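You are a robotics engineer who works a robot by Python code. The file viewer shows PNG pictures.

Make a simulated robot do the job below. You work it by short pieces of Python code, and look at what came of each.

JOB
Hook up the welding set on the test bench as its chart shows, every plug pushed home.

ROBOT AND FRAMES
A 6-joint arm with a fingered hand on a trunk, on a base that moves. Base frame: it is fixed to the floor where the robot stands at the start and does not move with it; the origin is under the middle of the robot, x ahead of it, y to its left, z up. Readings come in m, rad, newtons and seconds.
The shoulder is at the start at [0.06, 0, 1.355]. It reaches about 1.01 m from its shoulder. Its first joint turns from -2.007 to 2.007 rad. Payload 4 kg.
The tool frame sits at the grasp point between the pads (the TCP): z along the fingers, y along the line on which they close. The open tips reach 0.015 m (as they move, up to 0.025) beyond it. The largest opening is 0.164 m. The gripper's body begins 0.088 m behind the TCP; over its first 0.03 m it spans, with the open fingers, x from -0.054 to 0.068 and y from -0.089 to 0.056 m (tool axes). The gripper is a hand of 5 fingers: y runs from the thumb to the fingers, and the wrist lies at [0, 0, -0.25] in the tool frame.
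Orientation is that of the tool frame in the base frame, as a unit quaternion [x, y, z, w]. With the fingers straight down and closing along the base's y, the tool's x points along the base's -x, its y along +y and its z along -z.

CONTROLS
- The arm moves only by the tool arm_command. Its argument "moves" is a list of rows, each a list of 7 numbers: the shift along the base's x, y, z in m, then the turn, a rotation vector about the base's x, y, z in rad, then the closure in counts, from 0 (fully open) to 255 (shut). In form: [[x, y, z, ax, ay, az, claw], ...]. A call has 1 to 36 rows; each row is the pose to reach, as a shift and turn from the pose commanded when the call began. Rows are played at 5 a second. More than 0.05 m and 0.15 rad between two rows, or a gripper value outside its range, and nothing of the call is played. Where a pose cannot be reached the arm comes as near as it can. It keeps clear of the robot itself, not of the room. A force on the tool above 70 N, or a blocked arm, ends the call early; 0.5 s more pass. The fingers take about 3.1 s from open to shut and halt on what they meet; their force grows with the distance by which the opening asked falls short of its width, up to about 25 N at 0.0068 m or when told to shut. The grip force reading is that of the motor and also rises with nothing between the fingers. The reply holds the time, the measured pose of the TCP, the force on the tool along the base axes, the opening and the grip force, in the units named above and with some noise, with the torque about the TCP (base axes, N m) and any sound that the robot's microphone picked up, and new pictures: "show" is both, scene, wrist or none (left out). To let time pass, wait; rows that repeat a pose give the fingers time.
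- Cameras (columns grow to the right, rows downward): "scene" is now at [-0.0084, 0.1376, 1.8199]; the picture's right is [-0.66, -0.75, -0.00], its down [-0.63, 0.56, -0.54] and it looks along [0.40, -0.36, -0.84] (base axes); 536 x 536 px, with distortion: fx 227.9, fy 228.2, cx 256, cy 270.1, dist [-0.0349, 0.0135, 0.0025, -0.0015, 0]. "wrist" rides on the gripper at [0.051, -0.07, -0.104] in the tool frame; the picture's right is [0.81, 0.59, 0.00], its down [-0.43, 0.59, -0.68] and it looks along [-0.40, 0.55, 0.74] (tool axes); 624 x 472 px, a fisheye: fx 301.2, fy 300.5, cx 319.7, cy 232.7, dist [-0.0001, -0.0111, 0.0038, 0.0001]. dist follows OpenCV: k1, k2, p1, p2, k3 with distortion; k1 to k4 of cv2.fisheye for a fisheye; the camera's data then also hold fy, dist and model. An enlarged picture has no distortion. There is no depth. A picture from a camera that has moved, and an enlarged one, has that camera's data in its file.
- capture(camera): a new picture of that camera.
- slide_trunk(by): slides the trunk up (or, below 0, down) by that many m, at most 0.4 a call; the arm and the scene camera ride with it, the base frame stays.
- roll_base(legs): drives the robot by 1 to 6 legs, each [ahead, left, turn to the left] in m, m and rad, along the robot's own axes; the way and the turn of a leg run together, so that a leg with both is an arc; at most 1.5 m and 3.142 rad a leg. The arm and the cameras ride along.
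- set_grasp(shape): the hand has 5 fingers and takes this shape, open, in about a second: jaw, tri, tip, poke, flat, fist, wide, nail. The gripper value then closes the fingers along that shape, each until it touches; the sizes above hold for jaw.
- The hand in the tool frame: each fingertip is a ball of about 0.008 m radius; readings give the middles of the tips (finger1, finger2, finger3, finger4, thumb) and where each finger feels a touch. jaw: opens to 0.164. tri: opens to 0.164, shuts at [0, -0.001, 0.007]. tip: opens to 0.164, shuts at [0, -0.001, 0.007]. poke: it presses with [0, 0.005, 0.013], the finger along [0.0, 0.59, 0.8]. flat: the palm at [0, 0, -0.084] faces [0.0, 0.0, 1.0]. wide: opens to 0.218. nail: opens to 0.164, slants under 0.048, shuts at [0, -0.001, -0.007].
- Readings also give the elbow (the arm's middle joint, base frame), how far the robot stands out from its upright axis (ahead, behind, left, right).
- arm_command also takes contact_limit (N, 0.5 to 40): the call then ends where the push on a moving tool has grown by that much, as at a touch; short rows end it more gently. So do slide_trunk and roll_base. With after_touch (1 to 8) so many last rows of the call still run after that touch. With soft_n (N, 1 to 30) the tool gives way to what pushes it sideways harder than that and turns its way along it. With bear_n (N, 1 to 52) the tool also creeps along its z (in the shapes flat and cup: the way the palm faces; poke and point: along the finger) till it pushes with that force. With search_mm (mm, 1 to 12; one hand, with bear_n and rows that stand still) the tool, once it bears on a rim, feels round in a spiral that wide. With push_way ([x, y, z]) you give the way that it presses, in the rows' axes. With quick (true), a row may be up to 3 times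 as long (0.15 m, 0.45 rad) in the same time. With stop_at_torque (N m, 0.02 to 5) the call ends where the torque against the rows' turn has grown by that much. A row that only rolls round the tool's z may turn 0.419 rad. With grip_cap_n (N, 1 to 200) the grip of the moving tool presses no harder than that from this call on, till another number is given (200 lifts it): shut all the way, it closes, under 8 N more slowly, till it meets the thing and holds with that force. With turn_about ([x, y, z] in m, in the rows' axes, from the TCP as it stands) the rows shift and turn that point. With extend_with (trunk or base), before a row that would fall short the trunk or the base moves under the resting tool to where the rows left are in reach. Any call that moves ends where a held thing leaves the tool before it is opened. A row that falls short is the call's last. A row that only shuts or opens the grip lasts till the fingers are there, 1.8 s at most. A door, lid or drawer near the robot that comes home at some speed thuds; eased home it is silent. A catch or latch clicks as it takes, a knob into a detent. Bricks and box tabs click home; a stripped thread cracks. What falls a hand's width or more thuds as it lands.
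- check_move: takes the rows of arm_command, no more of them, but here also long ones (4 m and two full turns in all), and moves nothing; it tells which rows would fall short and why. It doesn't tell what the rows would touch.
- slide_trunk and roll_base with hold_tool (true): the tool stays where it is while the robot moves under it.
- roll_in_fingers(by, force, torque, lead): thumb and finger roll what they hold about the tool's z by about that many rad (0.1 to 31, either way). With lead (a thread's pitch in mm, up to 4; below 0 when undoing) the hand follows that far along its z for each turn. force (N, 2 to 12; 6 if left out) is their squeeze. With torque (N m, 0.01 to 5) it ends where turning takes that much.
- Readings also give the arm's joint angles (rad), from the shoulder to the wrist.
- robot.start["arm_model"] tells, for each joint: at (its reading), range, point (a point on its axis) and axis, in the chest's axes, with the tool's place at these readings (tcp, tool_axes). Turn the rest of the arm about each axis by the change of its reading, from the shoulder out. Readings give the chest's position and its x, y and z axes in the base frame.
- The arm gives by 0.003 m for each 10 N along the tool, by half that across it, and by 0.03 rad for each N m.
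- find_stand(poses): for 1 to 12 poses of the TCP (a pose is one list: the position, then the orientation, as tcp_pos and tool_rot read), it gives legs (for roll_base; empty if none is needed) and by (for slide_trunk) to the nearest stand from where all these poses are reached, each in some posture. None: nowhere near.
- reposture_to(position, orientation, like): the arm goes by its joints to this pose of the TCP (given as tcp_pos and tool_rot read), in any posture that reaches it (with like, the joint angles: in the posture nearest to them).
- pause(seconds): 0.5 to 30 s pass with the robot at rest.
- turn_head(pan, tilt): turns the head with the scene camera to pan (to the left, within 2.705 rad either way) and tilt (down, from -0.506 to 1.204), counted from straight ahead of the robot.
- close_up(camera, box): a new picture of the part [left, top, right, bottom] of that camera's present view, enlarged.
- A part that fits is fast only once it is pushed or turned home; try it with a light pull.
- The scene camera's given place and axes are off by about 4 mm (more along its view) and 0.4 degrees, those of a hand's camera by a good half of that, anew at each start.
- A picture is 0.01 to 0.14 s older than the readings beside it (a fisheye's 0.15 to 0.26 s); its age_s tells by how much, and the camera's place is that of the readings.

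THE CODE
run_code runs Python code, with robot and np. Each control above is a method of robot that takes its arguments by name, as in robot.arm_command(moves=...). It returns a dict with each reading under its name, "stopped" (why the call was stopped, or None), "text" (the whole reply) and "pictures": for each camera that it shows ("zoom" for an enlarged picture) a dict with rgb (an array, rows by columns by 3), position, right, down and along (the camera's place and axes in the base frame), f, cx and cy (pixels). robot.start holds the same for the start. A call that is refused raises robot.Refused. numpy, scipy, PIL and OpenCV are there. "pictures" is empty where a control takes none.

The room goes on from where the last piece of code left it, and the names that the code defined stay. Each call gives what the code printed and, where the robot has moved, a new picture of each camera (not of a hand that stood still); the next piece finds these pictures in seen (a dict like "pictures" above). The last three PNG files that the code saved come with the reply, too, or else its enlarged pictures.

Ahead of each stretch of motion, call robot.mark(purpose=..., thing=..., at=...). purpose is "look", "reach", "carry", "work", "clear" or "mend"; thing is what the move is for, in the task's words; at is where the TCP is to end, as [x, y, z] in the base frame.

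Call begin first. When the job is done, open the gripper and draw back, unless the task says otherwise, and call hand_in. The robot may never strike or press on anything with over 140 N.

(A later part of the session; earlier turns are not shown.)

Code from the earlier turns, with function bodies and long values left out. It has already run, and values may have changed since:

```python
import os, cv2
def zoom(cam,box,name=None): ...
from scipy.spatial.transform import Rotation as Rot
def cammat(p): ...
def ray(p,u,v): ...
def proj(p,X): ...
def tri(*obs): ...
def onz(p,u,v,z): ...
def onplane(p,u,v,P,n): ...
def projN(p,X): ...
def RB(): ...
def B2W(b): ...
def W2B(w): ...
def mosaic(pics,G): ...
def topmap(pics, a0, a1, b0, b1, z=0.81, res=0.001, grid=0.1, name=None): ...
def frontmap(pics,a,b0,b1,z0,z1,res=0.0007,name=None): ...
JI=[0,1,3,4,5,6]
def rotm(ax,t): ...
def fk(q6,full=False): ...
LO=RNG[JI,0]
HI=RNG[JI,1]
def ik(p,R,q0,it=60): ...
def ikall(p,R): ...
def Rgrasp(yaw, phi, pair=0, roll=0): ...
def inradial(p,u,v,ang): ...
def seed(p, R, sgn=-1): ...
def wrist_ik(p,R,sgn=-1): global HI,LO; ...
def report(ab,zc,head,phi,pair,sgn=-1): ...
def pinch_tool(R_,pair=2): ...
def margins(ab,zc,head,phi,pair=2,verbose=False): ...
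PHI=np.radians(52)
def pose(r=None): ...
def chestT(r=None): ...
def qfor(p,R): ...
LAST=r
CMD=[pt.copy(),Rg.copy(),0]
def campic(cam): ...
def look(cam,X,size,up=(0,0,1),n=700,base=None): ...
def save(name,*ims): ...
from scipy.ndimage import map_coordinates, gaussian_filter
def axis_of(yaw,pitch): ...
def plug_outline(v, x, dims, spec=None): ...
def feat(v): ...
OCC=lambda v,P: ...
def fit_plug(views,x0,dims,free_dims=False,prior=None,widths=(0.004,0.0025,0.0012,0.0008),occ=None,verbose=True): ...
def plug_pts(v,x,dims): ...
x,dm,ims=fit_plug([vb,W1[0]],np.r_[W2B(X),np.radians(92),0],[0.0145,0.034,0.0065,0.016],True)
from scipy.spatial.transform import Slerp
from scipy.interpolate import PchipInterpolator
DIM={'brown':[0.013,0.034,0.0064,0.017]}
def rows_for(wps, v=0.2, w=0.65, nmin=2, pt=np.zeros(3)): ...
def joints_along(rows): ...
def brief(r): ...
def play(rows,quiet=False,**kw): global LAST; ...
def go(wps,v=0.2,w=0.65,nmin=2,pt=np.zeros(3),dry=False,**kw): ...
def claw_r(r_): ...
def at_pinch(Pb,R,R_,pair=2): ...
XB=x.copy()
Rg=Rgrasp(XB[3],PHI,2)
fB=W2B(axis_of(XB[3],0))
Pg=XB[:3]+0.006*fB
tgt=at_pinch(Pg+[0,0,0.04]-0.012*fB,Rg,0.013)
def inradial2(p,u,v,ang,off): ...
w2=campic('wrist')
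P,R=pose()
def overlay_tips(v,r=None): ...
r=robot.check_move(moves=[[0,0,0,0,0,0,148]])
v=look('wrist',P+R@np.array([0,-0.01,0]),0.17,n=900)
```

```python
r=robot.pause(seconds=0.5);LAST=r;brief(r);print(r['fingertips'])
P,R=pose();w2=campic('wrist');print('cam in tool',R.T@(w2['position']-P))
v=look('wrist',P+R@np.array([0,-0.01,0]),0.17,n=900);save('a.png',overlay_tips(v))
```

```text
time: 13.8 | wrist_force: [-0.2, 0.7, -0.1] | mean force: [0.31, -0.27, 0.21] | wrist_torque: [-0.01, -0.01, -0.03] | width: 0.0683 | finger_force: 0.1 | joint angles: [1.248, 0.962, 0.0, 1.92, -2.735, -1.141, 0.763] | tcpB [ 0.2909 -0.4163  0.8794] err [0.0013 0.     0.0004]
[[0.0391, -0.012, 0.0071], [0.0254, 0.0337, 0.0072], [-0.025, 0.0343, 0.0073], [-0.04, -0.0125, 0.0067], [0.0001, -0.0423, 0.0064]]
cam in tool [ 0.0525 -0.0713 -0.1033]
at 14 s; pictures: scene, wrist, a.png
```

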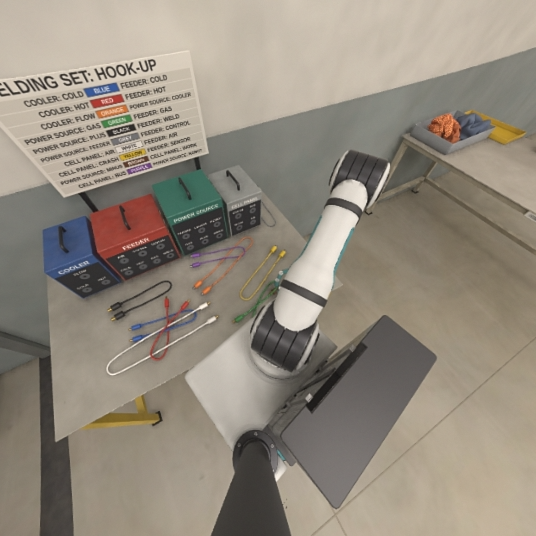

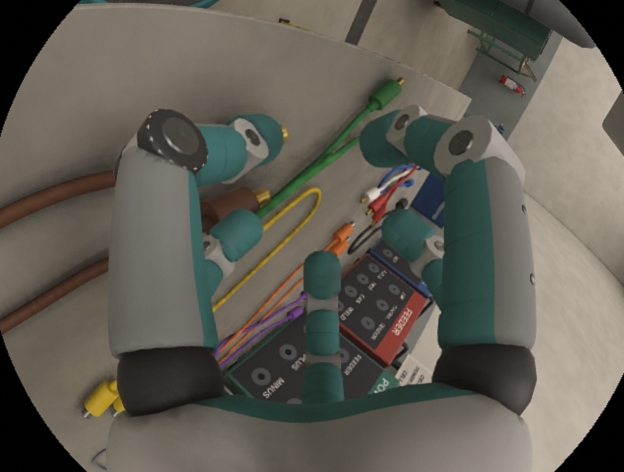

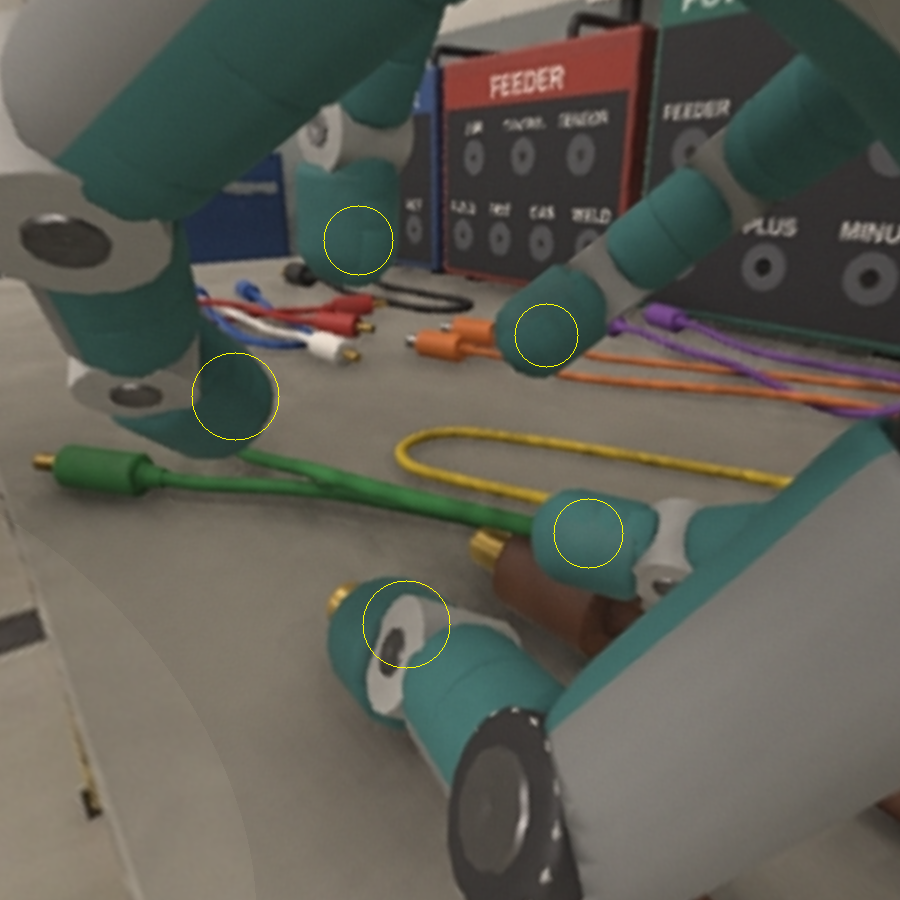

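```python
print('cam vs CMD',CMD[1].T@(w2['position']-CMD[0]))
RHO=0.0105
def pinch_tool(R_,pair=2):
    rp=(R_+RHO)/np.sin(np.radians(36));ang=np.radians(90+72*pair)
    return np.array([0.809*rp*np.cos(ang),0.809*rp*np.sin(ang),0.007])
lB=np.array([-fB[1],fB[0],0])
Pg=XB[:3]+0.007*fB+0.0015*lB
c=claw_r(0.046)
go([(at_pinch(Pg+[0,0,0.012]-0.004*fB,Rg,0.013),Rg,c)],v=0.08,quiet=True)
r=go([(at_pinch(Pg+[0,0,-0.003],Rg,0.013),Rg,c)],v=0.012,contact_limit=3);print(r['fingertips'])
P,R=pose();print([W2B(P+R@np.array(t)) for t in r['fingertips']])
v=look('wrist',B2W(Pg+0.015*fB),0.11,n=800);save('a.png',overlay_tips(v))
```

```text
cam vs CMD [ 0.0517 -0.0698 -0.1036]
STOPPED stopped in row 8: the force on the tool changed by as much as was asked; the commanded pose now lies on the row's line, as far along as the tool got
time: 16.9 | wrist_force: [0.1, 0.4, -0.1] | wrist_torque: [-0.01, 0.0, -0.01] | width: 0.0757 | finger_force: 0.0 | joint angles: [1.237, 1.051, 0.0, 1.901, -2.712, -1.079, 0.735] | joints allow a turn about the tool's z of: [2.269, -3.665] | stopped in row 8: the force on the tool changed by as much as was asked; the commanded pose now lies on the row's line, as far along as the tool got | tcpB [ 0.2869 -0.4023  0.8418] err [0. 0. 0.]
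[[0.0433, -0.0138, 0.0065], [0.0265, 0.0371, 0.0069], [-0.0266, 0.0365, 0.007], [-0.0425, -0.0137, 0.0049], [-0.0001, -0.0445, 0.0061]]
[array([ 0.243 , -0.3911,  0.8493]), array([ 0.2854, -0.3689,  0.8735]), array([ 0.329 , -0.3855,  0.8482]), array([ 0.3142, -0.4189,  0.8102]), array([ 0.2618, -0.4213,  0.8098])]
at 17 s; pictures: scene, wrist, a.png
```

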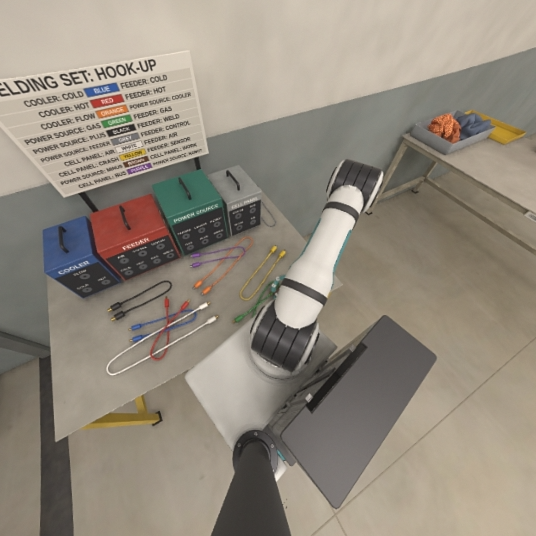

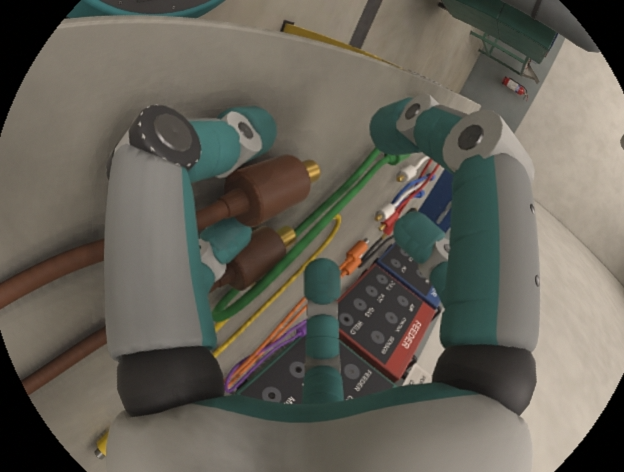

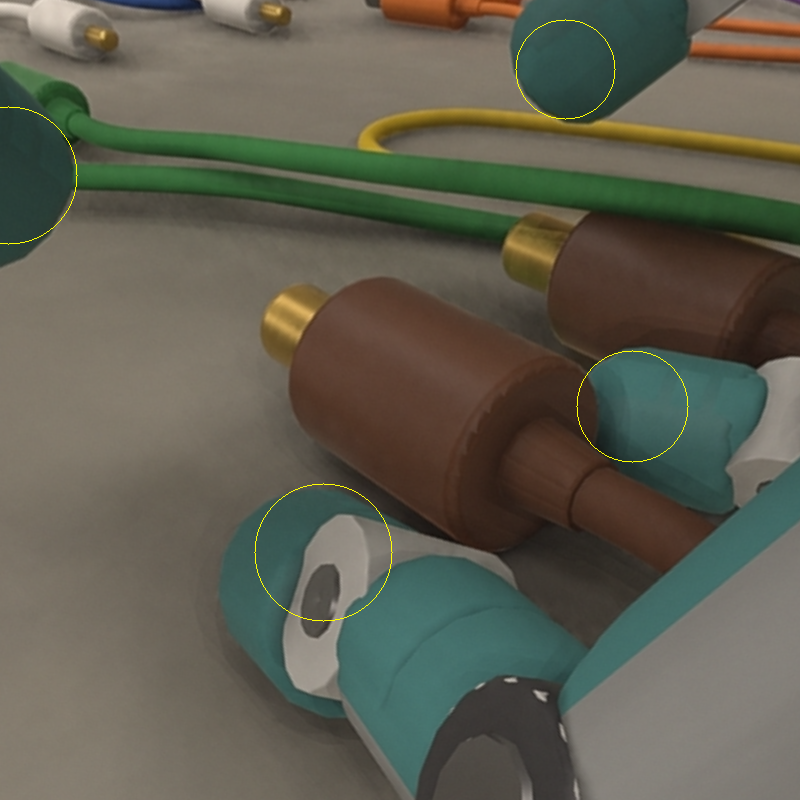

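```python
MOUNT=np.array([0.0515,-0.070,-0.1037]);MC=cammat(w2)@Rg
def campose(p=None):
    p=p or campic('wrist');R=cammat(p).T@MC;return p['position']-R@MOUNT,R
pc,Rc_=campose();print(W2B(pc),W2B(CMD[0]),Rot.from_matrix(Rc_@Rg.T).as_rotvec())
CMD[0]=pc
robot.mark(purpose='reach',thing='brown lead, first plug',at=CMD[0].tolist())
c=claw_r(0.033)
r=play([[0,0,0,0,0,0,c]]*3);print(r['text'])
v=look('wrist',B2W(Pg+0.015*fB),0.11,n=800);save('a.png',overlay_tips(v))
```

```text
[ 0.2884 -0.4031  0.8419] [ 0.2869 -0.4023  0.8418] [ 0.0001  0.0003 -0.0017]
time: 18.0 | wrist_force: [-0.7, -0.5, 0.6] | mean force: [-0.05, 0.21, 0.37] | wrist_torque: [0.01, -0.02, -0.02] | width: 0.0504 | finger_force: 17.0 | touch: [-, -, -, [-0.0223, -0.0106, 0.0094], [-0.0065, -0.0268, 0.0056]] | joint angles: [1.237, 1.051, 0.0, 1.899, -2.712, -1.079, 0.735] | joints allow a turn about the tool's z of: [2.269, -3.665] | tcpB [ 0.2869 -0.4023  0.8418] err [-0.0013  0.0011 -0.0001]
time: 18.0
tcp_pos: [0.1944, -0.4543, 0.8418]
tool_rot: [0.343, 0.831, 0.426, -0.106]
wrist_force: [-0.7, -0.5, 0.6]
mean force: [-0.05, 0.21, 0.37]
wrist_torque: [0.01, -0.02, -0.02]
width: 0.0504
finger_force: 17.0
shape: jaw
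fingertips: [[0.0247, -0.0078, 0.0024], [0.0154, 0.0212, 0.0029], [-0.0147, 0.0212, 0.0022], [-0.0261, -0.0068, 0.0031], [0.0002, -0.0292, 0.0037]]
touch: [-, -, -, [-0.0223, -0.0106, 0.0094], [-0.0065, -0.0268, 0.0056]]
joint angles: [1.237, 1.051, 0.0, 1.899, -2.712, -1.079, 0.735]
elbow: [0.1258, -0.5386, 1.3872]
joints allow a turn about the tool's z of: [2.269, -3.665]
trunk travel left (down, up): [-0.773, 0.217]
robot x, y, heading: [-0.0401, -0.2346, 0.002]
stands out: [0.308, 0.326, 0.31, 0.475]
chest position: [-0.0402, -0.2344, 1.2437]
chest axes: [[1.0, 0.0016, -0.0004], [-0.0016, 1.0, 0.0011], [0.0004, -0.0011, 1.0]]
head pan, tilt: [-0.724, 1.002]
at 18 s; pictures: scene, wrist, a.png
```

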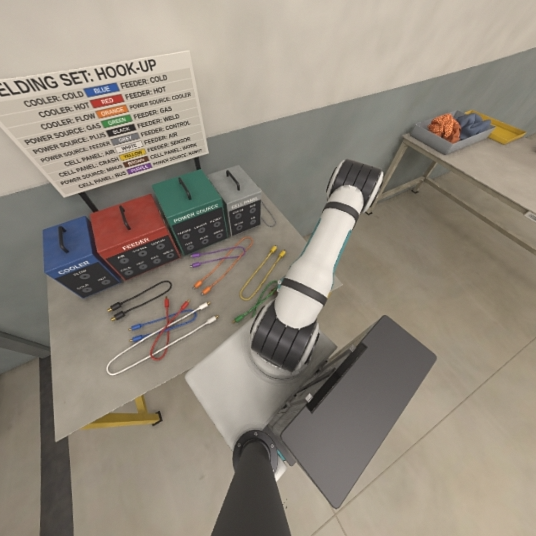

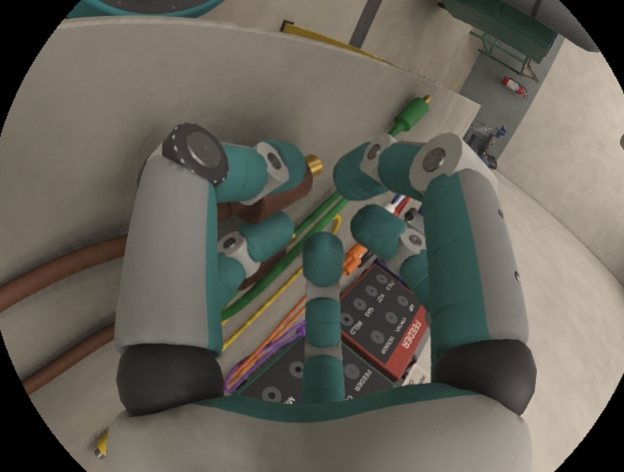

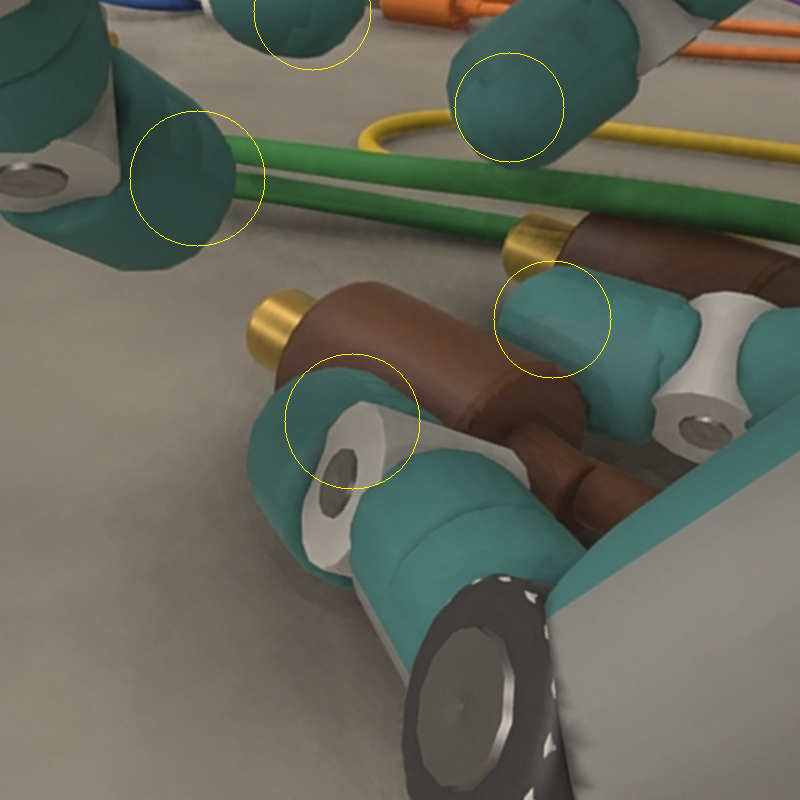

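```python
def finger_caps(r=None,PR=None):
    # rough capsule model of the fingers from the tip readings, tool frame
    caps=[]
    for t in (r or LAST)['fingertips']:
        t=np.array(t);rr=np.hypot(t[0],t[1]);e=np.array([t[0]/rr,t[1]/rr,0]);ez=np.array([0,0,1.])
        k=len(caps)//3;ang=np.radians([-18,54,126,198,270][k]);e0=np.array([np.cos(ang),np.sin(ang),0])
        base=0.046*e0-0.089*ez;pip=np.interp(rr,[0.008,0.027,0.045,0.09],[0.053,0.063,0.072,0.077])*e0+np.interp(rr,[0.008,0.045,0.09],[-0.033,-0.039,-0.040])*ez
        dip=t+np.interp(rr,[0.008,0.045,0.09],[0.015,0.011,0.0])*e0+np.interp(rr,[0.008,0.045,0.09],[-0.009,-0.012,-0.015])*ez
        caps+=[(base,pip,0.0125),(pip,dip,0.012),(dip,t,0.0115)]
    return caps
def occ_fingers(v,Pts):
    Pt,Rt=v.get('tool') or campose();o=Rt.T@(v['position']-Pt);Q=(Pts-Pt)@Rt;hid=np.zeros(len(Pts),bool)
    T=np.linspace(0.02,1,50)[None,:,None];L=Q[:,None]+(o-Q)[:,None]*T*np.minimum(1,0.16/np.linalg.norm(o-Q,axis=1))[:,None,None]
    for a,b,rad in v.get('caps') or finger_caps():
        d=b-a;s=np.clip((L-a)@d/(d@d),0,1);hid|=(np.linalg.norm(L-a-s[...,None]*d,axis=-1)<rad).any(1)
    return hid
v['tool']=campose();v['caps']=finger_caps()
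x1,_,ims=fit_plug([v],XB+[-0.001,0,0,0.02,0],DIM['brown'],occ=occ_fingers,widths=(0.003,0.002,0.001,0.0007))
print(x1-XB,np.degrees(x1[3:]));save('a.png',*ims)
```

```text
n 44 med err mm 0.03
[-0.0017 -0.0012  0.0011  0.0185  0.0019] [94.6952  0.055 ]
at 19 s; pictures: a.png
```

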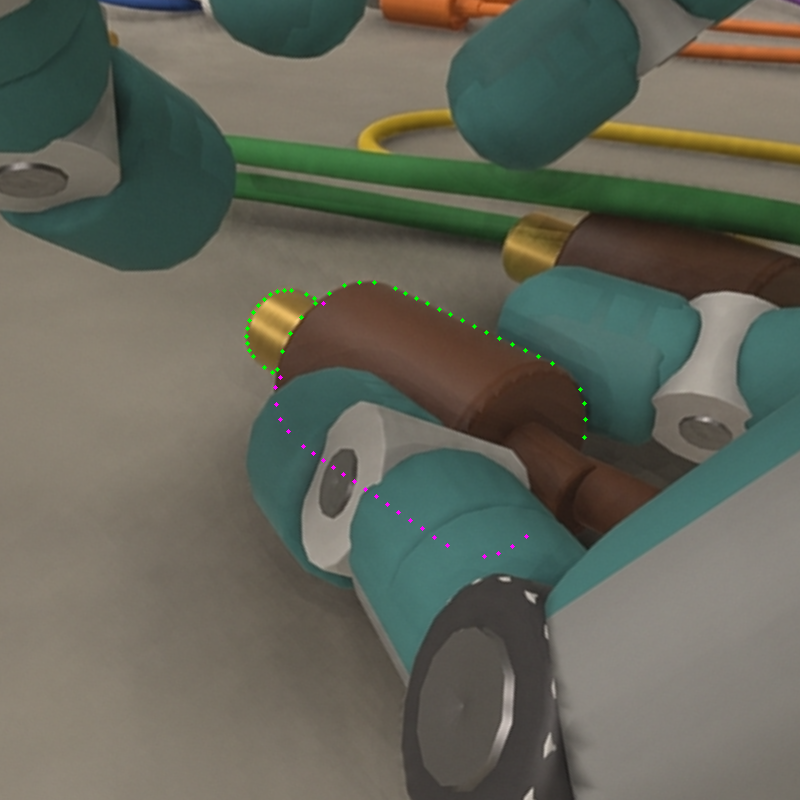

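```python
P,R=campose()
for t in LAST['touch']:
    if t is not None and not isinstance(t,str):print('touch',W2B(P+R@np.array(t)))
print([W2B(P+R@np.array(t)) for t in LAST['fingertips']]);print(LAST['touch'],XB,x1)
```

```text
touch [ 0.3005 -0.4082  0.8189]
touch [ 0.2786 -0.4149  0.8182]
[array([ 0.2634, -0.3976,  0.8468]), array([ 0.2872, -0.3846,  0.8607]), array([ 0.3122, -0.3945,  0.8472]), array([ 0.3061, -0.4123,  0.8235]), array([ 0.2718, -0.4156,  0.821 ])]
[None, None, None, [-0.0223, -0.0106, 0.0094], [-0.0065, -0.0268, 0.0056]] [ 0.29   -0.4228  0.8119  1.6343 -0.0009] [ 0.2883 -0.424   0.8131  1.6527  0.001 ]
at 19 s; pictures: none, as the robot has not moved
```

```python
robot.mark(purpose='mend',thing='brown lead, first plug',at=(CMD[0]+[0,0,-0.006]).tolist())
c=claw_r(0.039)
d=B2W(-0.003*fB+[0.0005,0,0])
play([[0,0,0,0,0,0,c],[*d*0.5,0,0,0,c],[*(d+[0,0,-0.002]),0,0,0,c]],quiet=True)
r=go([(CMD[0]+[0,0,-0.008],CMD[1],c)],v=0.01,contact_limit=3);CMD[0]=campose()[0]
P,R=campose();print([W2B(P+R@np.array(t)) for t in r['fingertips']],r['fingertips'],r.get('touch'))
v=look('wrist',B2W(Pg+0.015*fB),0.11,n=800);save('a.png',overlay_tips(v))
```

```text
STOPPED stopped in row 5: the force on the tool changed by as much as was asked; the commanded pose now lies on the row's line, as far along as the tool got
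time: 21.7 | wrist_force: [-0.5, 0.3, 1.3] | wrist_torque: [-0.05, 0.03, -0.01] | width: 0.0613 | finger_force: 0.0 | touch: [-, -, -, [-0.0544, -0.022, -0.0043], [-0.0043, -0.0414, 0.0154]] | joint angles: [1.239, 1.065, 0.0, 1.885, -2.716, -1.08, 0.735] | joints allow a turn about the tool's z of: [2.269, -3.665] | stopped in row 5: the force on the tool changed by as much as was asked; the commanded pose now lies on the row's line, as far along as the tool got | tcpB [ 0.2875 -0.4058  0.8368] err [0. 0. 0.]
[array([ 0.2513, -0.3947,  0.8437]), array([ 0.2874, -0.3776,  0.8638]), array([ 0.3246, -0.3905,  0.843 ]), array([ 0.3116, -0.418 ,  0.8105]), array([ 0.2671, -0.4199,  0.8101])] [[0.037, -0.0115, 0.007], [0.0216, 0.0305, 0.0063], [-0.0229, 0.031, 0.0072], [-0.0357, -0.0117, 0.0063], [0.0005, -0.0376, 0.0071]] [None, None, None, [-0.0544, -0.022, -0.0043], [-0.0043, -0.0414, 0.0154]]
at 22 s; pictures: scene, wrist, a.png
```

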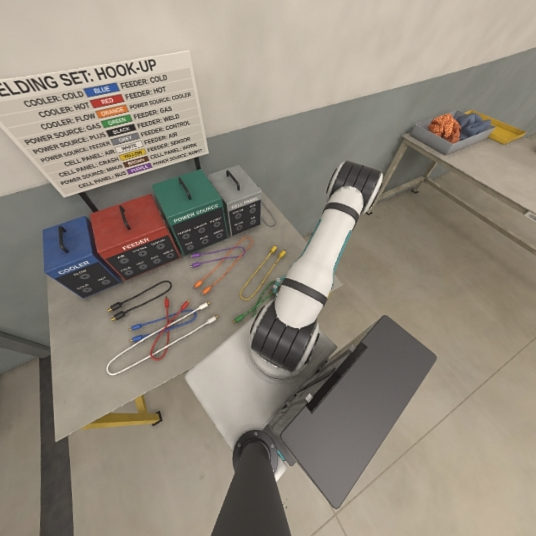

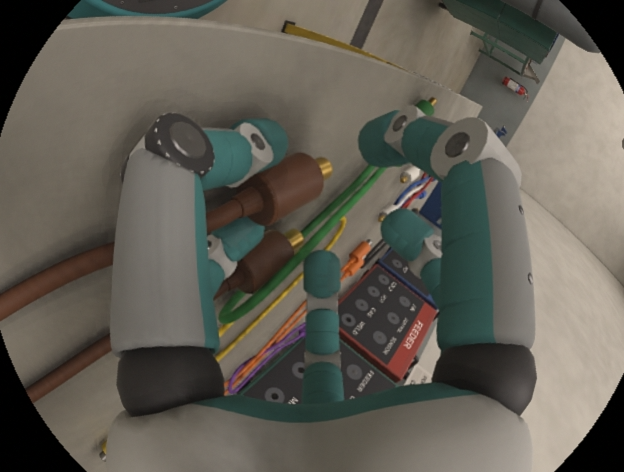

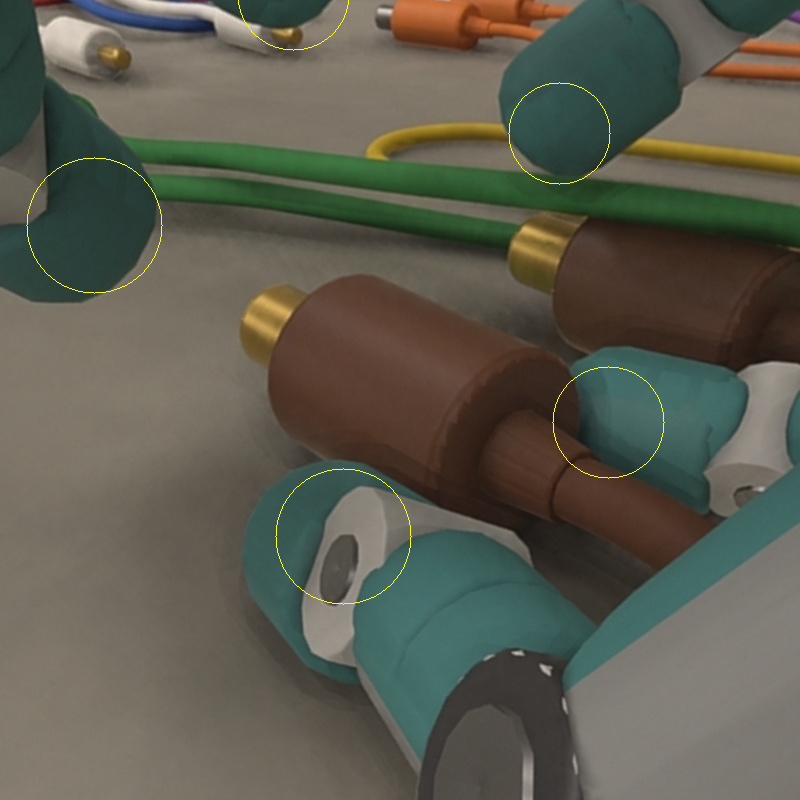

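```python
robot.mark(purpose='reach',thing='brown lead, first plug',at=CMD[0].tolist())
d=B2W(0.001*fB)
r=play([[*d,0,0,0,claw_r(0.036)],[*(d+[0,0,-0.0015]),0,0,0,255],[*(d+[0,0,-0.0015]),0,0,0,255],[*(d+[0,0,-0.0015]),0,0,0,255]])
def state(x0,dims,name='a.png',size=0.11,widths=(0.004,0.0025,0.0012,0.0007),fit=True):
    P,R=campose();print('tipsB',[W2B(P+R@np.array(t)) for t in LAST['fingertips']]);print('tips',LAST['fingertips'])
    print('touchB',[None if t is None else W2B(P+R@np.array(t)) for t in LAST.get('touch') or []])
    v=look('wrist',B2W(x0[:3])+0.022*axis_of(x0[3],x0[4]),size,n=700);v['tool']=(P,R);v['caps']=finger_caps()
    if not fit:save(name,v);return v
    x1,_,ims=fit_plug([v],x0,dims,occ=occ_fingers,widths=widths);print('plug',x1[:3],np.degrees(x1[3:]));save(name,ims[0]);return x1,v
v=state(XB,DIM['brown'],fit=False)
```

```text
time: 22.9 | wrist_force: [-0.1, -0.1, 0.0] | mean force: [-0.16, -0.19, 0.14] | wrist_torque: [0.01, -0.05, 0.0] | width: 0.0445 | finger_force: 0.0 | joint angles: [1.239, 1.07, 0.0, 1.883, -2.714, -1.079, 0.733] | joints allow a turn about the tool's z of: [2.269, -3.665] | tcpB [ 0.288  -0.4047  0.8358] err [-0.0007 -0.     -0.001 ]
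tipsB [array([ 0.2634, -0.3965,  0.8386]), array([ 0.287 , -0.3844,  0.8544]), array([ 0.3114, -0.3936,  0.8388]), array([ 0.3104, -0.416 ,  0.8106]), array([ 0.2702, -0.418 ,  0.811 ])]
tips [[0.0243, -0.0076, 0.0072], [0.0158, 0.0221, 0.0059], [-0.0146, 0.0208, 0.0071], [-0.0337, -0.0097, 0.0069], [-0.0008, -0.0329, 0.007]]
touchB []
at 23 s; pictures: scene, wrist, a.png
```

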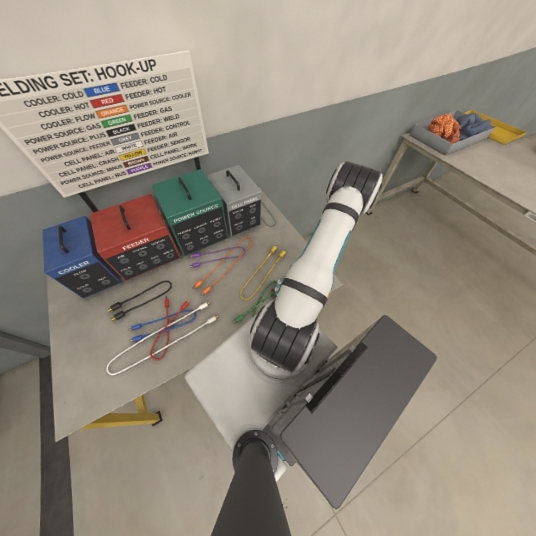

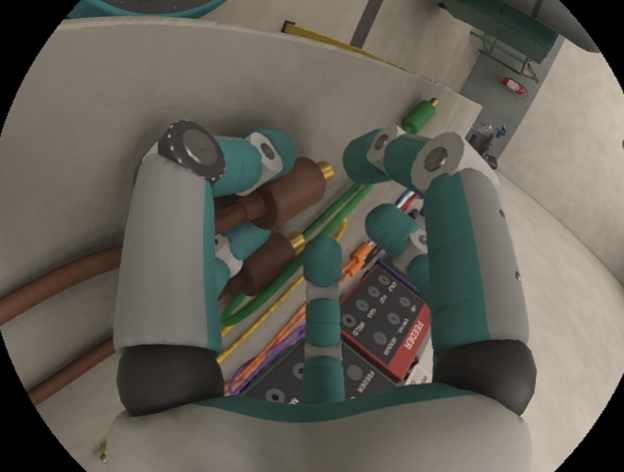

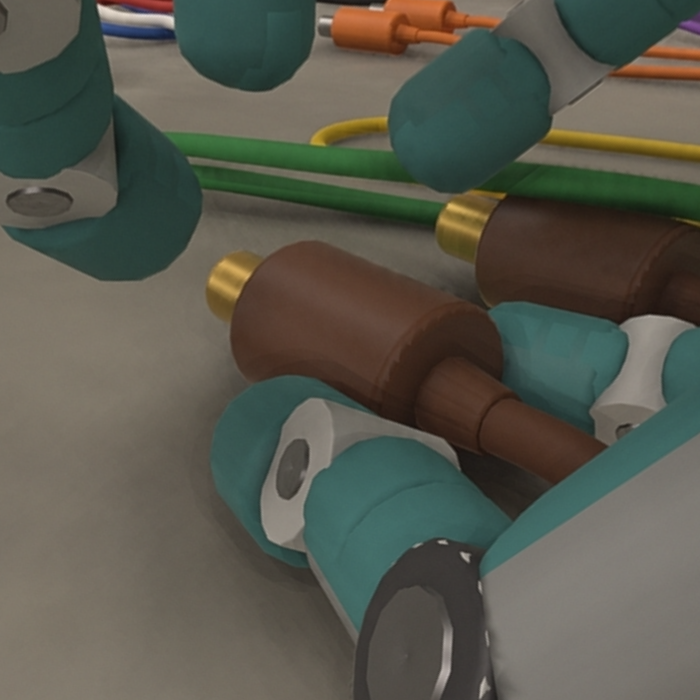

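```python
r=robot.pause(seconds=1.0);LAST=r;brief(r)
v=state(XB,DIM['brown'],fit=False)
```

```text
time: 23.9 | wrist_force: [0.0, -0.1, 0.0] | mean force: [-0.01, 0.49, 0.39] | wrist_torque: [-0.02, -0.01, 0.03] | width: 0.0323 | finger_force: 0.1 | joint angles: [1.239, 1.068, 0.0, 1.883, -2.714, -1.079, 0.733] | tcpB [ 0.2879 -0.4048  0.8358] err [-0.0008 -0.0001 -0.001 ]
tipsB [array([ 0.2776, -0.3989,  0.8353]), array([ 0.2877, -0.3918,  0.8434]), array([ 0.2975, -0.3974,  0.8353]), array([ 0.31  , -0.4163,  0.8087]), array([ 0.2702, -0.418 ,  0.8109])]
tips [[0.0102, -0.003, 0.0067], [0.0078, 0.0115, 0.0068], [-0.0058, 0.0088, 0.0069], [-0.0344, -0.0113, 0.0078], [-0.0008, -0.0329, 0.007]]
touchB []
at 24 s; pictures: scene, wrist, a.png
```

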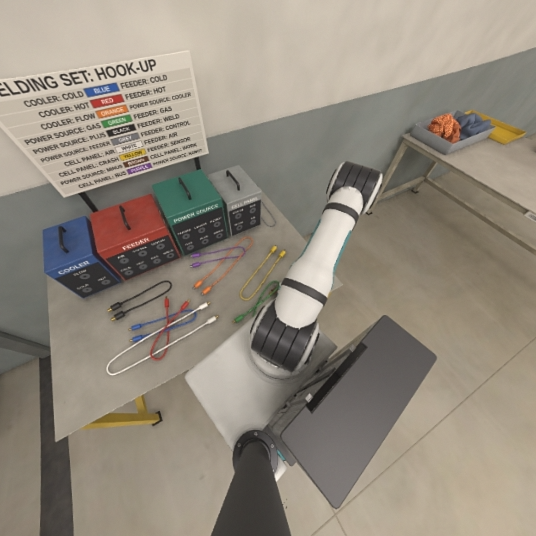

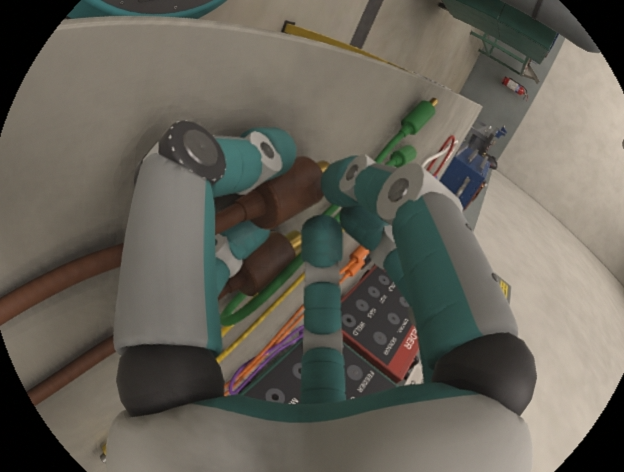

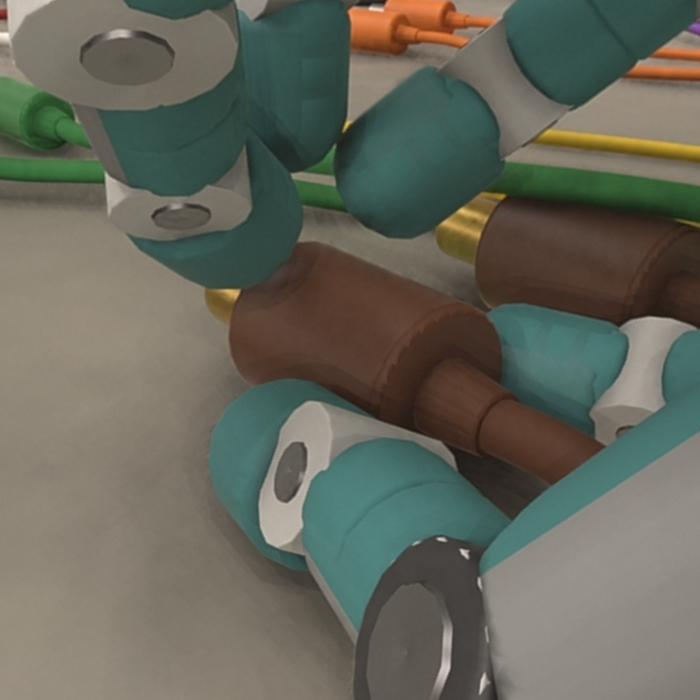

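```python
r=robot.pause(seconds=0.8);LAST=r;brief(r)
v=state(XB,DIM['brown'],fit=False)
```

```text
time: 24.7 | wrist_force: [-0.8, 3.0, 17.0] | mean force: [0.41, 0.28, 4.74] | wrist_torque: [0.11, 0.05, -0.07] | width: 0.0254 | finger_force: 22.5 | touch: [-, -, [-0.0077, 0.001, 0.0086], -, [-0.0025, -0.0183, 0.0091]] | joint angles: [1.239, 1.065, 0.0, 1.885, -2.714, -1.087, 0.735] | tcpB [ 0.2869 -0.4041  0.8398] err [-0.0016  0.0008  0.003 ]
tipsB [array([ 0.285 , -0.402 ,  0.8288]), array([ 0.2886, -0.3982,  0.8382]), array([ 0.2948, -0.3991,  0.8307]), array([ 0.3025, -0.411 ,  0.8289]), array([ 0.2762, -0.4136,  0.8244])]
tips [[-0.0007, -0.007, 0.0082], [0.0018, 0.003, 0.0052], [-0.0071, 0.0012, 0.0088], [-0.018, -0.002, 0.0001], [0.001, -0.0209, 0.0022]]
touchB [None, None, array([ 0.2952, -0.3996,  0.8304]), None, array([ 0.2802, -0.4078,  0.8202])]
at 25 s; pictures: scene, wrist, a.png
```

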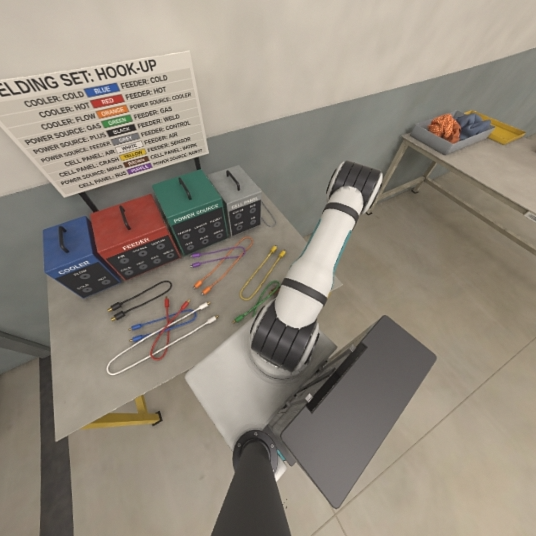

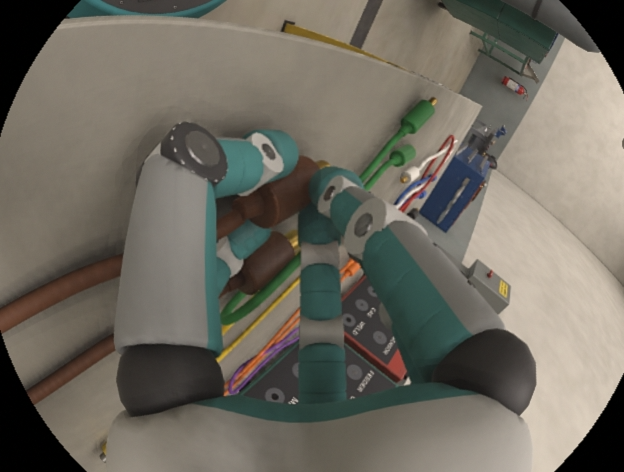

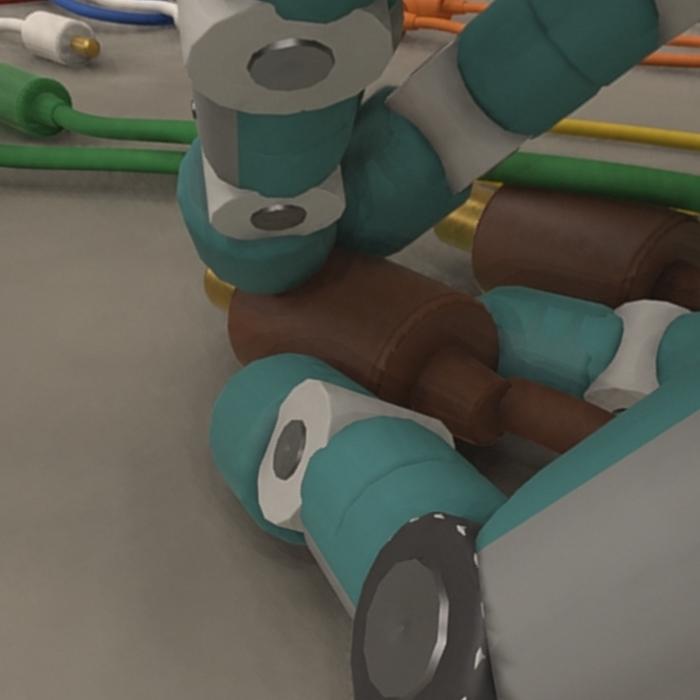

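```python
robot.mark(purpose='mend',thing='brown lead, first plug',at=CMD[0].tolist())
c=claw_r(0.037)
r=play([[0,0,0.002,0,0,0,c]]*2+[[0,0,0.002,0,0,0,c]]*3)
x1,v=state(XB,DIM['brown'])
```

```text
time: 25.9 | wrist_force: [-1.0, 0.1, -0.4] | mean force: [0.2, 0.16, 2.26] | wrist_torque: [0.0, 0.02, 0.03] | width: 0.057 | finger_force: 0.0 | joint angles: [1.237, 1.065, 0.0, 1.885, -2.714, -1.079, 0.735] | joints allow a turn about the tool's z of: [2.269, -3.665] | tcpB [ 0.2883 -0.4053  0.8378] err [-0.0005 -0.0006 -0.001 ]
tipsB [array([ 0.251 , -0.3954,  0.8422]), array([ 0.2853, -0.3772,  0.863 ]), array([ 0.3214, -0.3914,  0.8417]), array([ 0.3103, -0.4177,  0.8095]), array([ 0.2666, -0.4197,  0.8104])]
tips [[0.0353, -0.0122, 0.0071], [0.022, 0.0298, 0.0069], [-0.0222, 0.0287, 0.007], [-0.036, -0.0121, 0.0068], [0.0001, -0.0368, 0.0068]]
touchB []
n 37 med err mm 0.13
plug [ 0.273  -0.4337  0.8221] [79.9344 -9.5548]
at 26 s; pictures: scene, wrist, a.png
```

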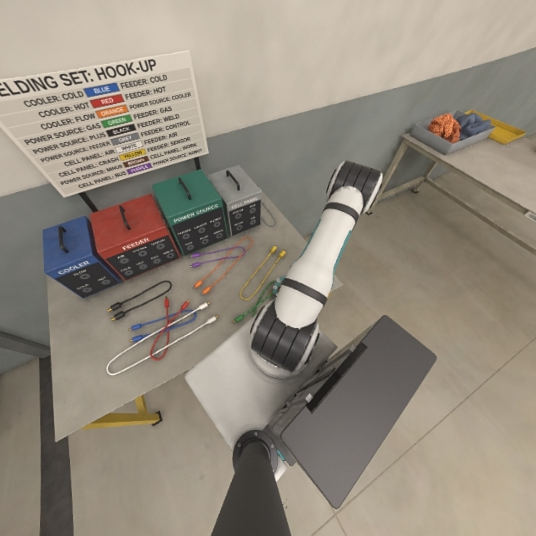

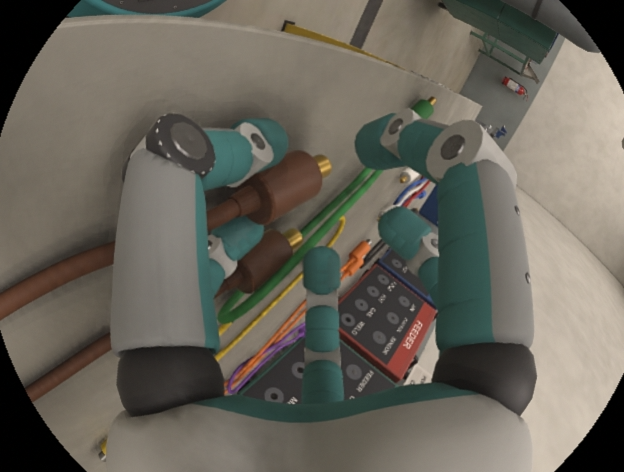

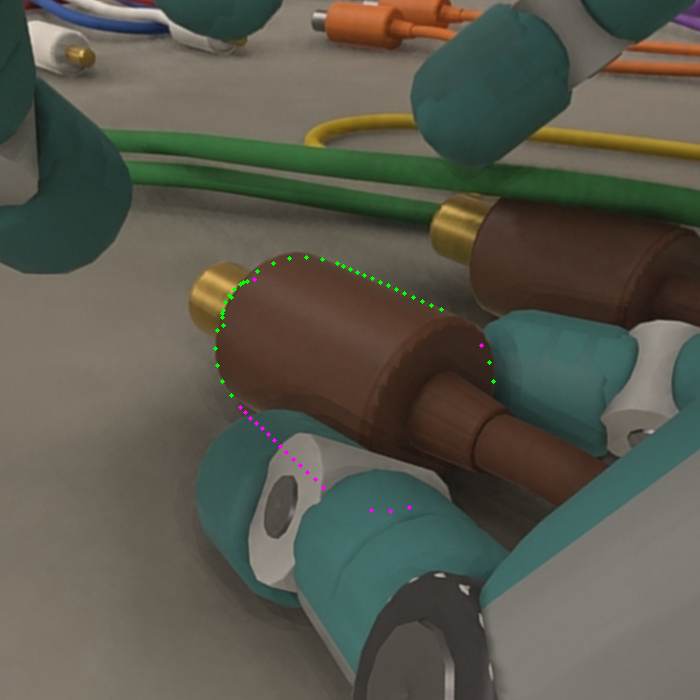

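```python
def edge_score(v,x,dims,vis,nn,dl):
    uv=np.stack(projN(v,plug_pts(v,x,dims)),-1)[vis];n_=nn[vis];F=feat(v)
    def smp(q):return np.stack([map_coordinates(F[...,c],[q[:,1],q[:,0]],order=1,mode='nearest') for c in range(3)],-1)
    return np.minimum(np.linalg.norm(smp(uv+dl*n_)-smp(uv-dl*n_),axis=1),14).mean()
def robust_fit(views,x0,dims,sig,occ=None,n=2500,seed_=0,psig=None,free_dims=False):
    # random search round x0 (sig: a,b,z,yaw,pitch), then edge refinement under a Gaussian prior
    rng=np.random.default_rng(seed_);sig=np.array(sig,float);x0=np.array(x0,float);psig=sig if psig is None else np.array(psig,float)
    def prep(x):
        out=[]
        for v in views:
            uv,nn,K,vis,P=plug_outline(v,x,dims)
            if occ and v.get('cam')=='wrist':vis&=~occ(v,P)
            out.append((vis,nn,v['f']/np.linalg.norm(B2W(x[:3])-v['position'])))
        return out
    best=x0;pr=prep(x0)
    for (k,dlm,m) in[(1,0.0011,n),(0.4,0.0007,n//3),(0.15,0.0004,n//5)]:
        C=[best]+list(best+k*sig*rng.standard_normal((m,5)))
        S=[np.mean([edge_score(v,c,dims,vis,nn,max(2,dlm*sc)) for v,(vis,nn,sc) in zip(views,pr)])-0.08*np.sum(((c-x0)/sig)**2) for c in C]
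        best=C[int(np.argmax(S))];pr=prep(best)
    oc=(lambda v,P:occ(v,P) if v.get('cam')=='wrist' else np.zeros(len(P),bool)) if occ else None
    return fit_plug(views,best,dims,free_dims,prior=lambda z:(z[:5]-x0)/psig,occ=oc,widths=(0.0012,0.0008,0.0005))
def state(x0,dims,sig=(0.002,0.002,0.002,0.05,0.05),name='a.png',size=0.11,fit=True,psig=None):
    P,R=campose();print('tipsB',[W2B(P+R@np.array(t)) for t in LAST['fingertips'][3:]],'tips',LAST['fingertips'])
    print('touchB',[None if t is None else W2B(P+R@np.array(t)) for t in LAST.get('touch') or []])
    v=look('wrist',B2W(x0[:3])+0.022*axis_of(x0[3],x0[4]),size,n=700);v['tool']=(P,R);v['caps']=finger_caps()
    if not fit:save(name,v);return v
    x1,_,ims=robust_fit([v],x0,dims,sig,occ=occ_fingers,psig=psig);print('plug',x1[:3],np.degrees(x1[3:]));save(name,ims[0]);return x1,v
x1,v=state(XB,DIM['brown'],sig=(0.002,0.002,0.0007,0.05,0.01),name='b.png')
robot.mark(purpose='reach',thing='brown lead, first plug',at=CMD[0].tolist())
c=claw_r(0.0295)
r=play([[0,0,0.0003,0,0,0,c]]*3);r=robot.pause(seconds=0.6);LAST=r;brief(r)
x2,v=state(x1+[0,0,0.003,0,0],DIM['brown'],sig=(0.002,0.002,0.004,0.05,0.15))
```

```text
tipsB [array([ 0.3103, -0.4177,  0.8095]), array([ 0.2666, -0.4197,  0.8104])] tips [[0.0353, -0.0122, 0.0071], [0.022, 0.0298, 0.0069], [-0.0222, 0.0287, 0.007], [-0.036, -0.0121, 0.0068], [0.0001, -0.0368, 0.0068]]
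touchB []
n 48 med err mm 0.03
plug [ 0.2863 -0.424   0.8132] [96.8835  0.1348]
time: 27.2 | wrist_force: [0.0, -0.9, -0.1] | mean force: [-0.05, 0.18, 0.0] | wrist_torque: [0.0, 0.02, 0.01] | width: 0.0411 | finger_force: 4.8 | touch: [-, -, -, [-0.02, -0.0052, 0.0024], [-0.0023, -0.0238, 0.0051]] | joint angles: [1.236, 1.061, 0.0, 1.89, -2.712, -1.079, 0.735] | joints allow a turn about the tool's z of: [2.269, -3.665] | tcpB [ 0.2896 -0.4036  0.8375] err [ 0.0011  0.0008 -0.0016]
time: 27.9 | wrist_force: [-0.7, 0.0, 0.1] | mean force: [-0.04, 0.11, -0.23] | wrist_torque: [0.01, -0.01, -0.01] | width: 0.0428 | finger_force: 3.3 | touch: [-, -, -, [-0.0239, -0.0098, 0.0062], [-0.0036, -0.0269, 0.0072]] | joint angles: [1.236, 1.063, 0.0, 1.89, -2.712, -1.079, 0.735] | tcpB [ 0.2896 -0.4035  0.8374] err [ 0.0011  0.0009 -0.0017]
tipsB [array([ 0.3094, -0.4117,  0.8167]), array([ 0.2704, -0.4154,  0.8123])] tips [[0.0259, -0.0076, 0.005], [0.017, 0.0244, 0.0046], [-0.0158, 0.0215, 0.0065], [-0.0294, -0.0057, 0.0062], [-0.0002, -0.0322, 0.0079]]
touchB [None, None, None, array([ 0.3026, -0.4122,  0.8166]), array([ 0.2762, -0.4142,  0.8145])]
n 38 med err mm 0.06
plug [ 0.2891 -0.4216  0.8185] [98.3201 -0.1566]
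at 28 s; pictures: scene, wrist, b.png, a.png
```

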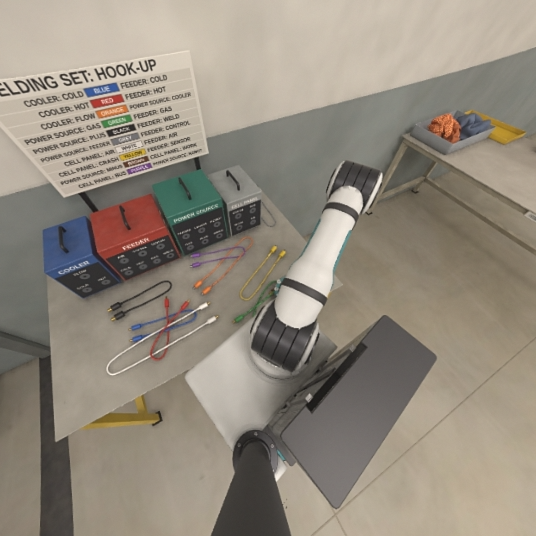

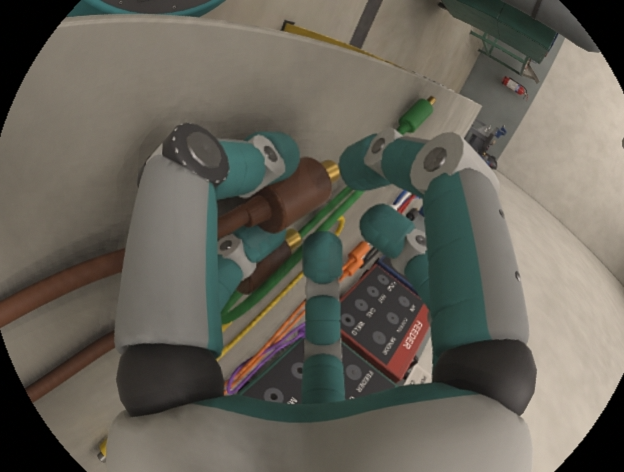

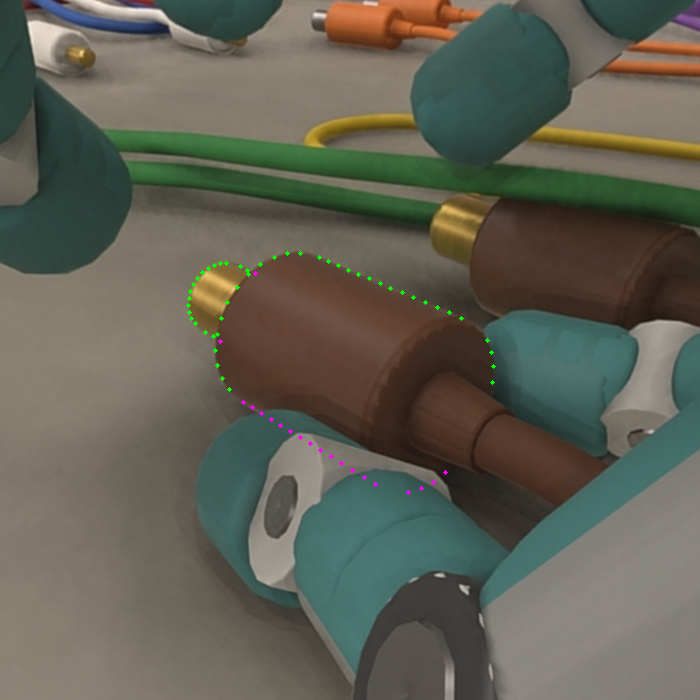

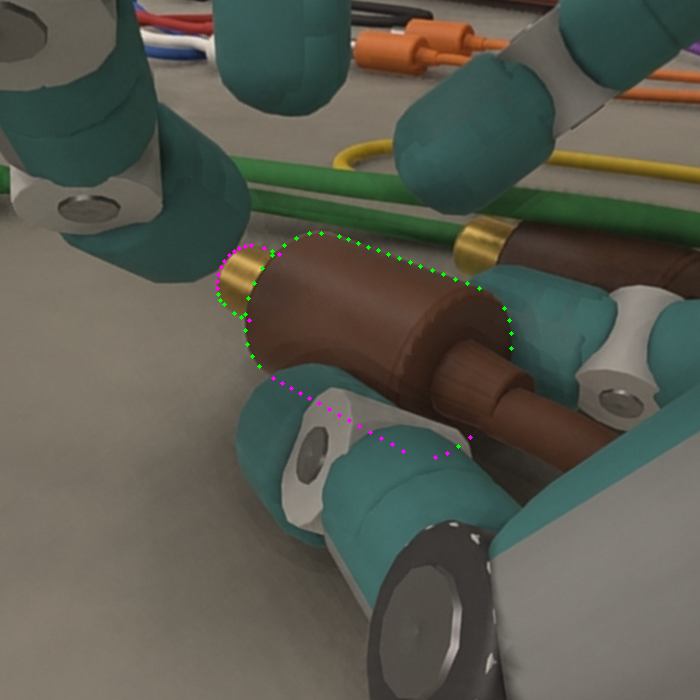

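```python
robot.mark(purpose='carry',thing='brown lead, first plug',at=(CMD[0]+[0,0,0.02]).tolist())
c=claw_r(0.022)
r=play([[0,0,0.004,0,0,0,claw_r(0.028)],[0,0,0.010,0,0,0,claw_r(0.025)],[0,0,0.016,0,0,0,c],[0,0,0.02,0,0,0,c],[0,0,0.02,0,0,0,c]]);r=robot.pause(seconds=0.8);LAST=r;brief(r)
x3,v=state(x2+[0,0.001,0.024,0,0],DIM['brown'],sig=(0.002,0.003,0.004,0.05,0.15))
```

```text
time: 29.4 | wrist_force: [-0.3, 0.8, -0.5] | wrist_torque: [0.04, 0.02, 0.0] | width: 0.0364 | finger_force: 25.1 | touch: [-, -, -, -, [-0.004, -0.0197, 0.004]] | joint angles: [1.237, 1.009, 0.0, 1.92, -2.717, -1.1, 0.745] | joints allow a turn about the tool's z of: [2.269, -3.665] | tcpB [ 0.2886 -0.4041  0.8577] err [ 0.      0.0005 -0.0014]
time: 30.2 | wrist_force: [0.4, 0.1, -1.3] | mean force: [-0.06, -0.14, -0.7] | wrist_torque: [0.02, 0.01, -0.05] | width: 0.0366 | finger_force: 25.0 | touch: [-, -, -, -, [-0.0023, -0.0198, 0.0037]] | joint angles: [1.239, 1.007, 0.0, 1.923, -2.714, -1.094, 0.737] | tcpB [ 0.2884 -0.4045  0.8577] err [-0.0003  0.0001 -0.0014]
tipsB [array([ 0.305 , -0.407 ,  0.8562]), array([ 0.2755, -0.4142,  0.8403])] tips [[0.009, -0.0077, -0.0018], [0.003, 0.0019, -0.0071], [-0.004, 0.0102, 0.0], [-0.0148, 0.0068, -0.0011], [0.0003, -0.0236, 0.0043]]
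touchB [None, None, None, None, array([ 0.2797, -0.4135,  0.842 ])]
n 5 med err mm 0.13
plug [ 0.2877 -0.4179  0.8454] [100.6848   3.8653]
at 30 s; pictures: scene, wrist, a.png
```

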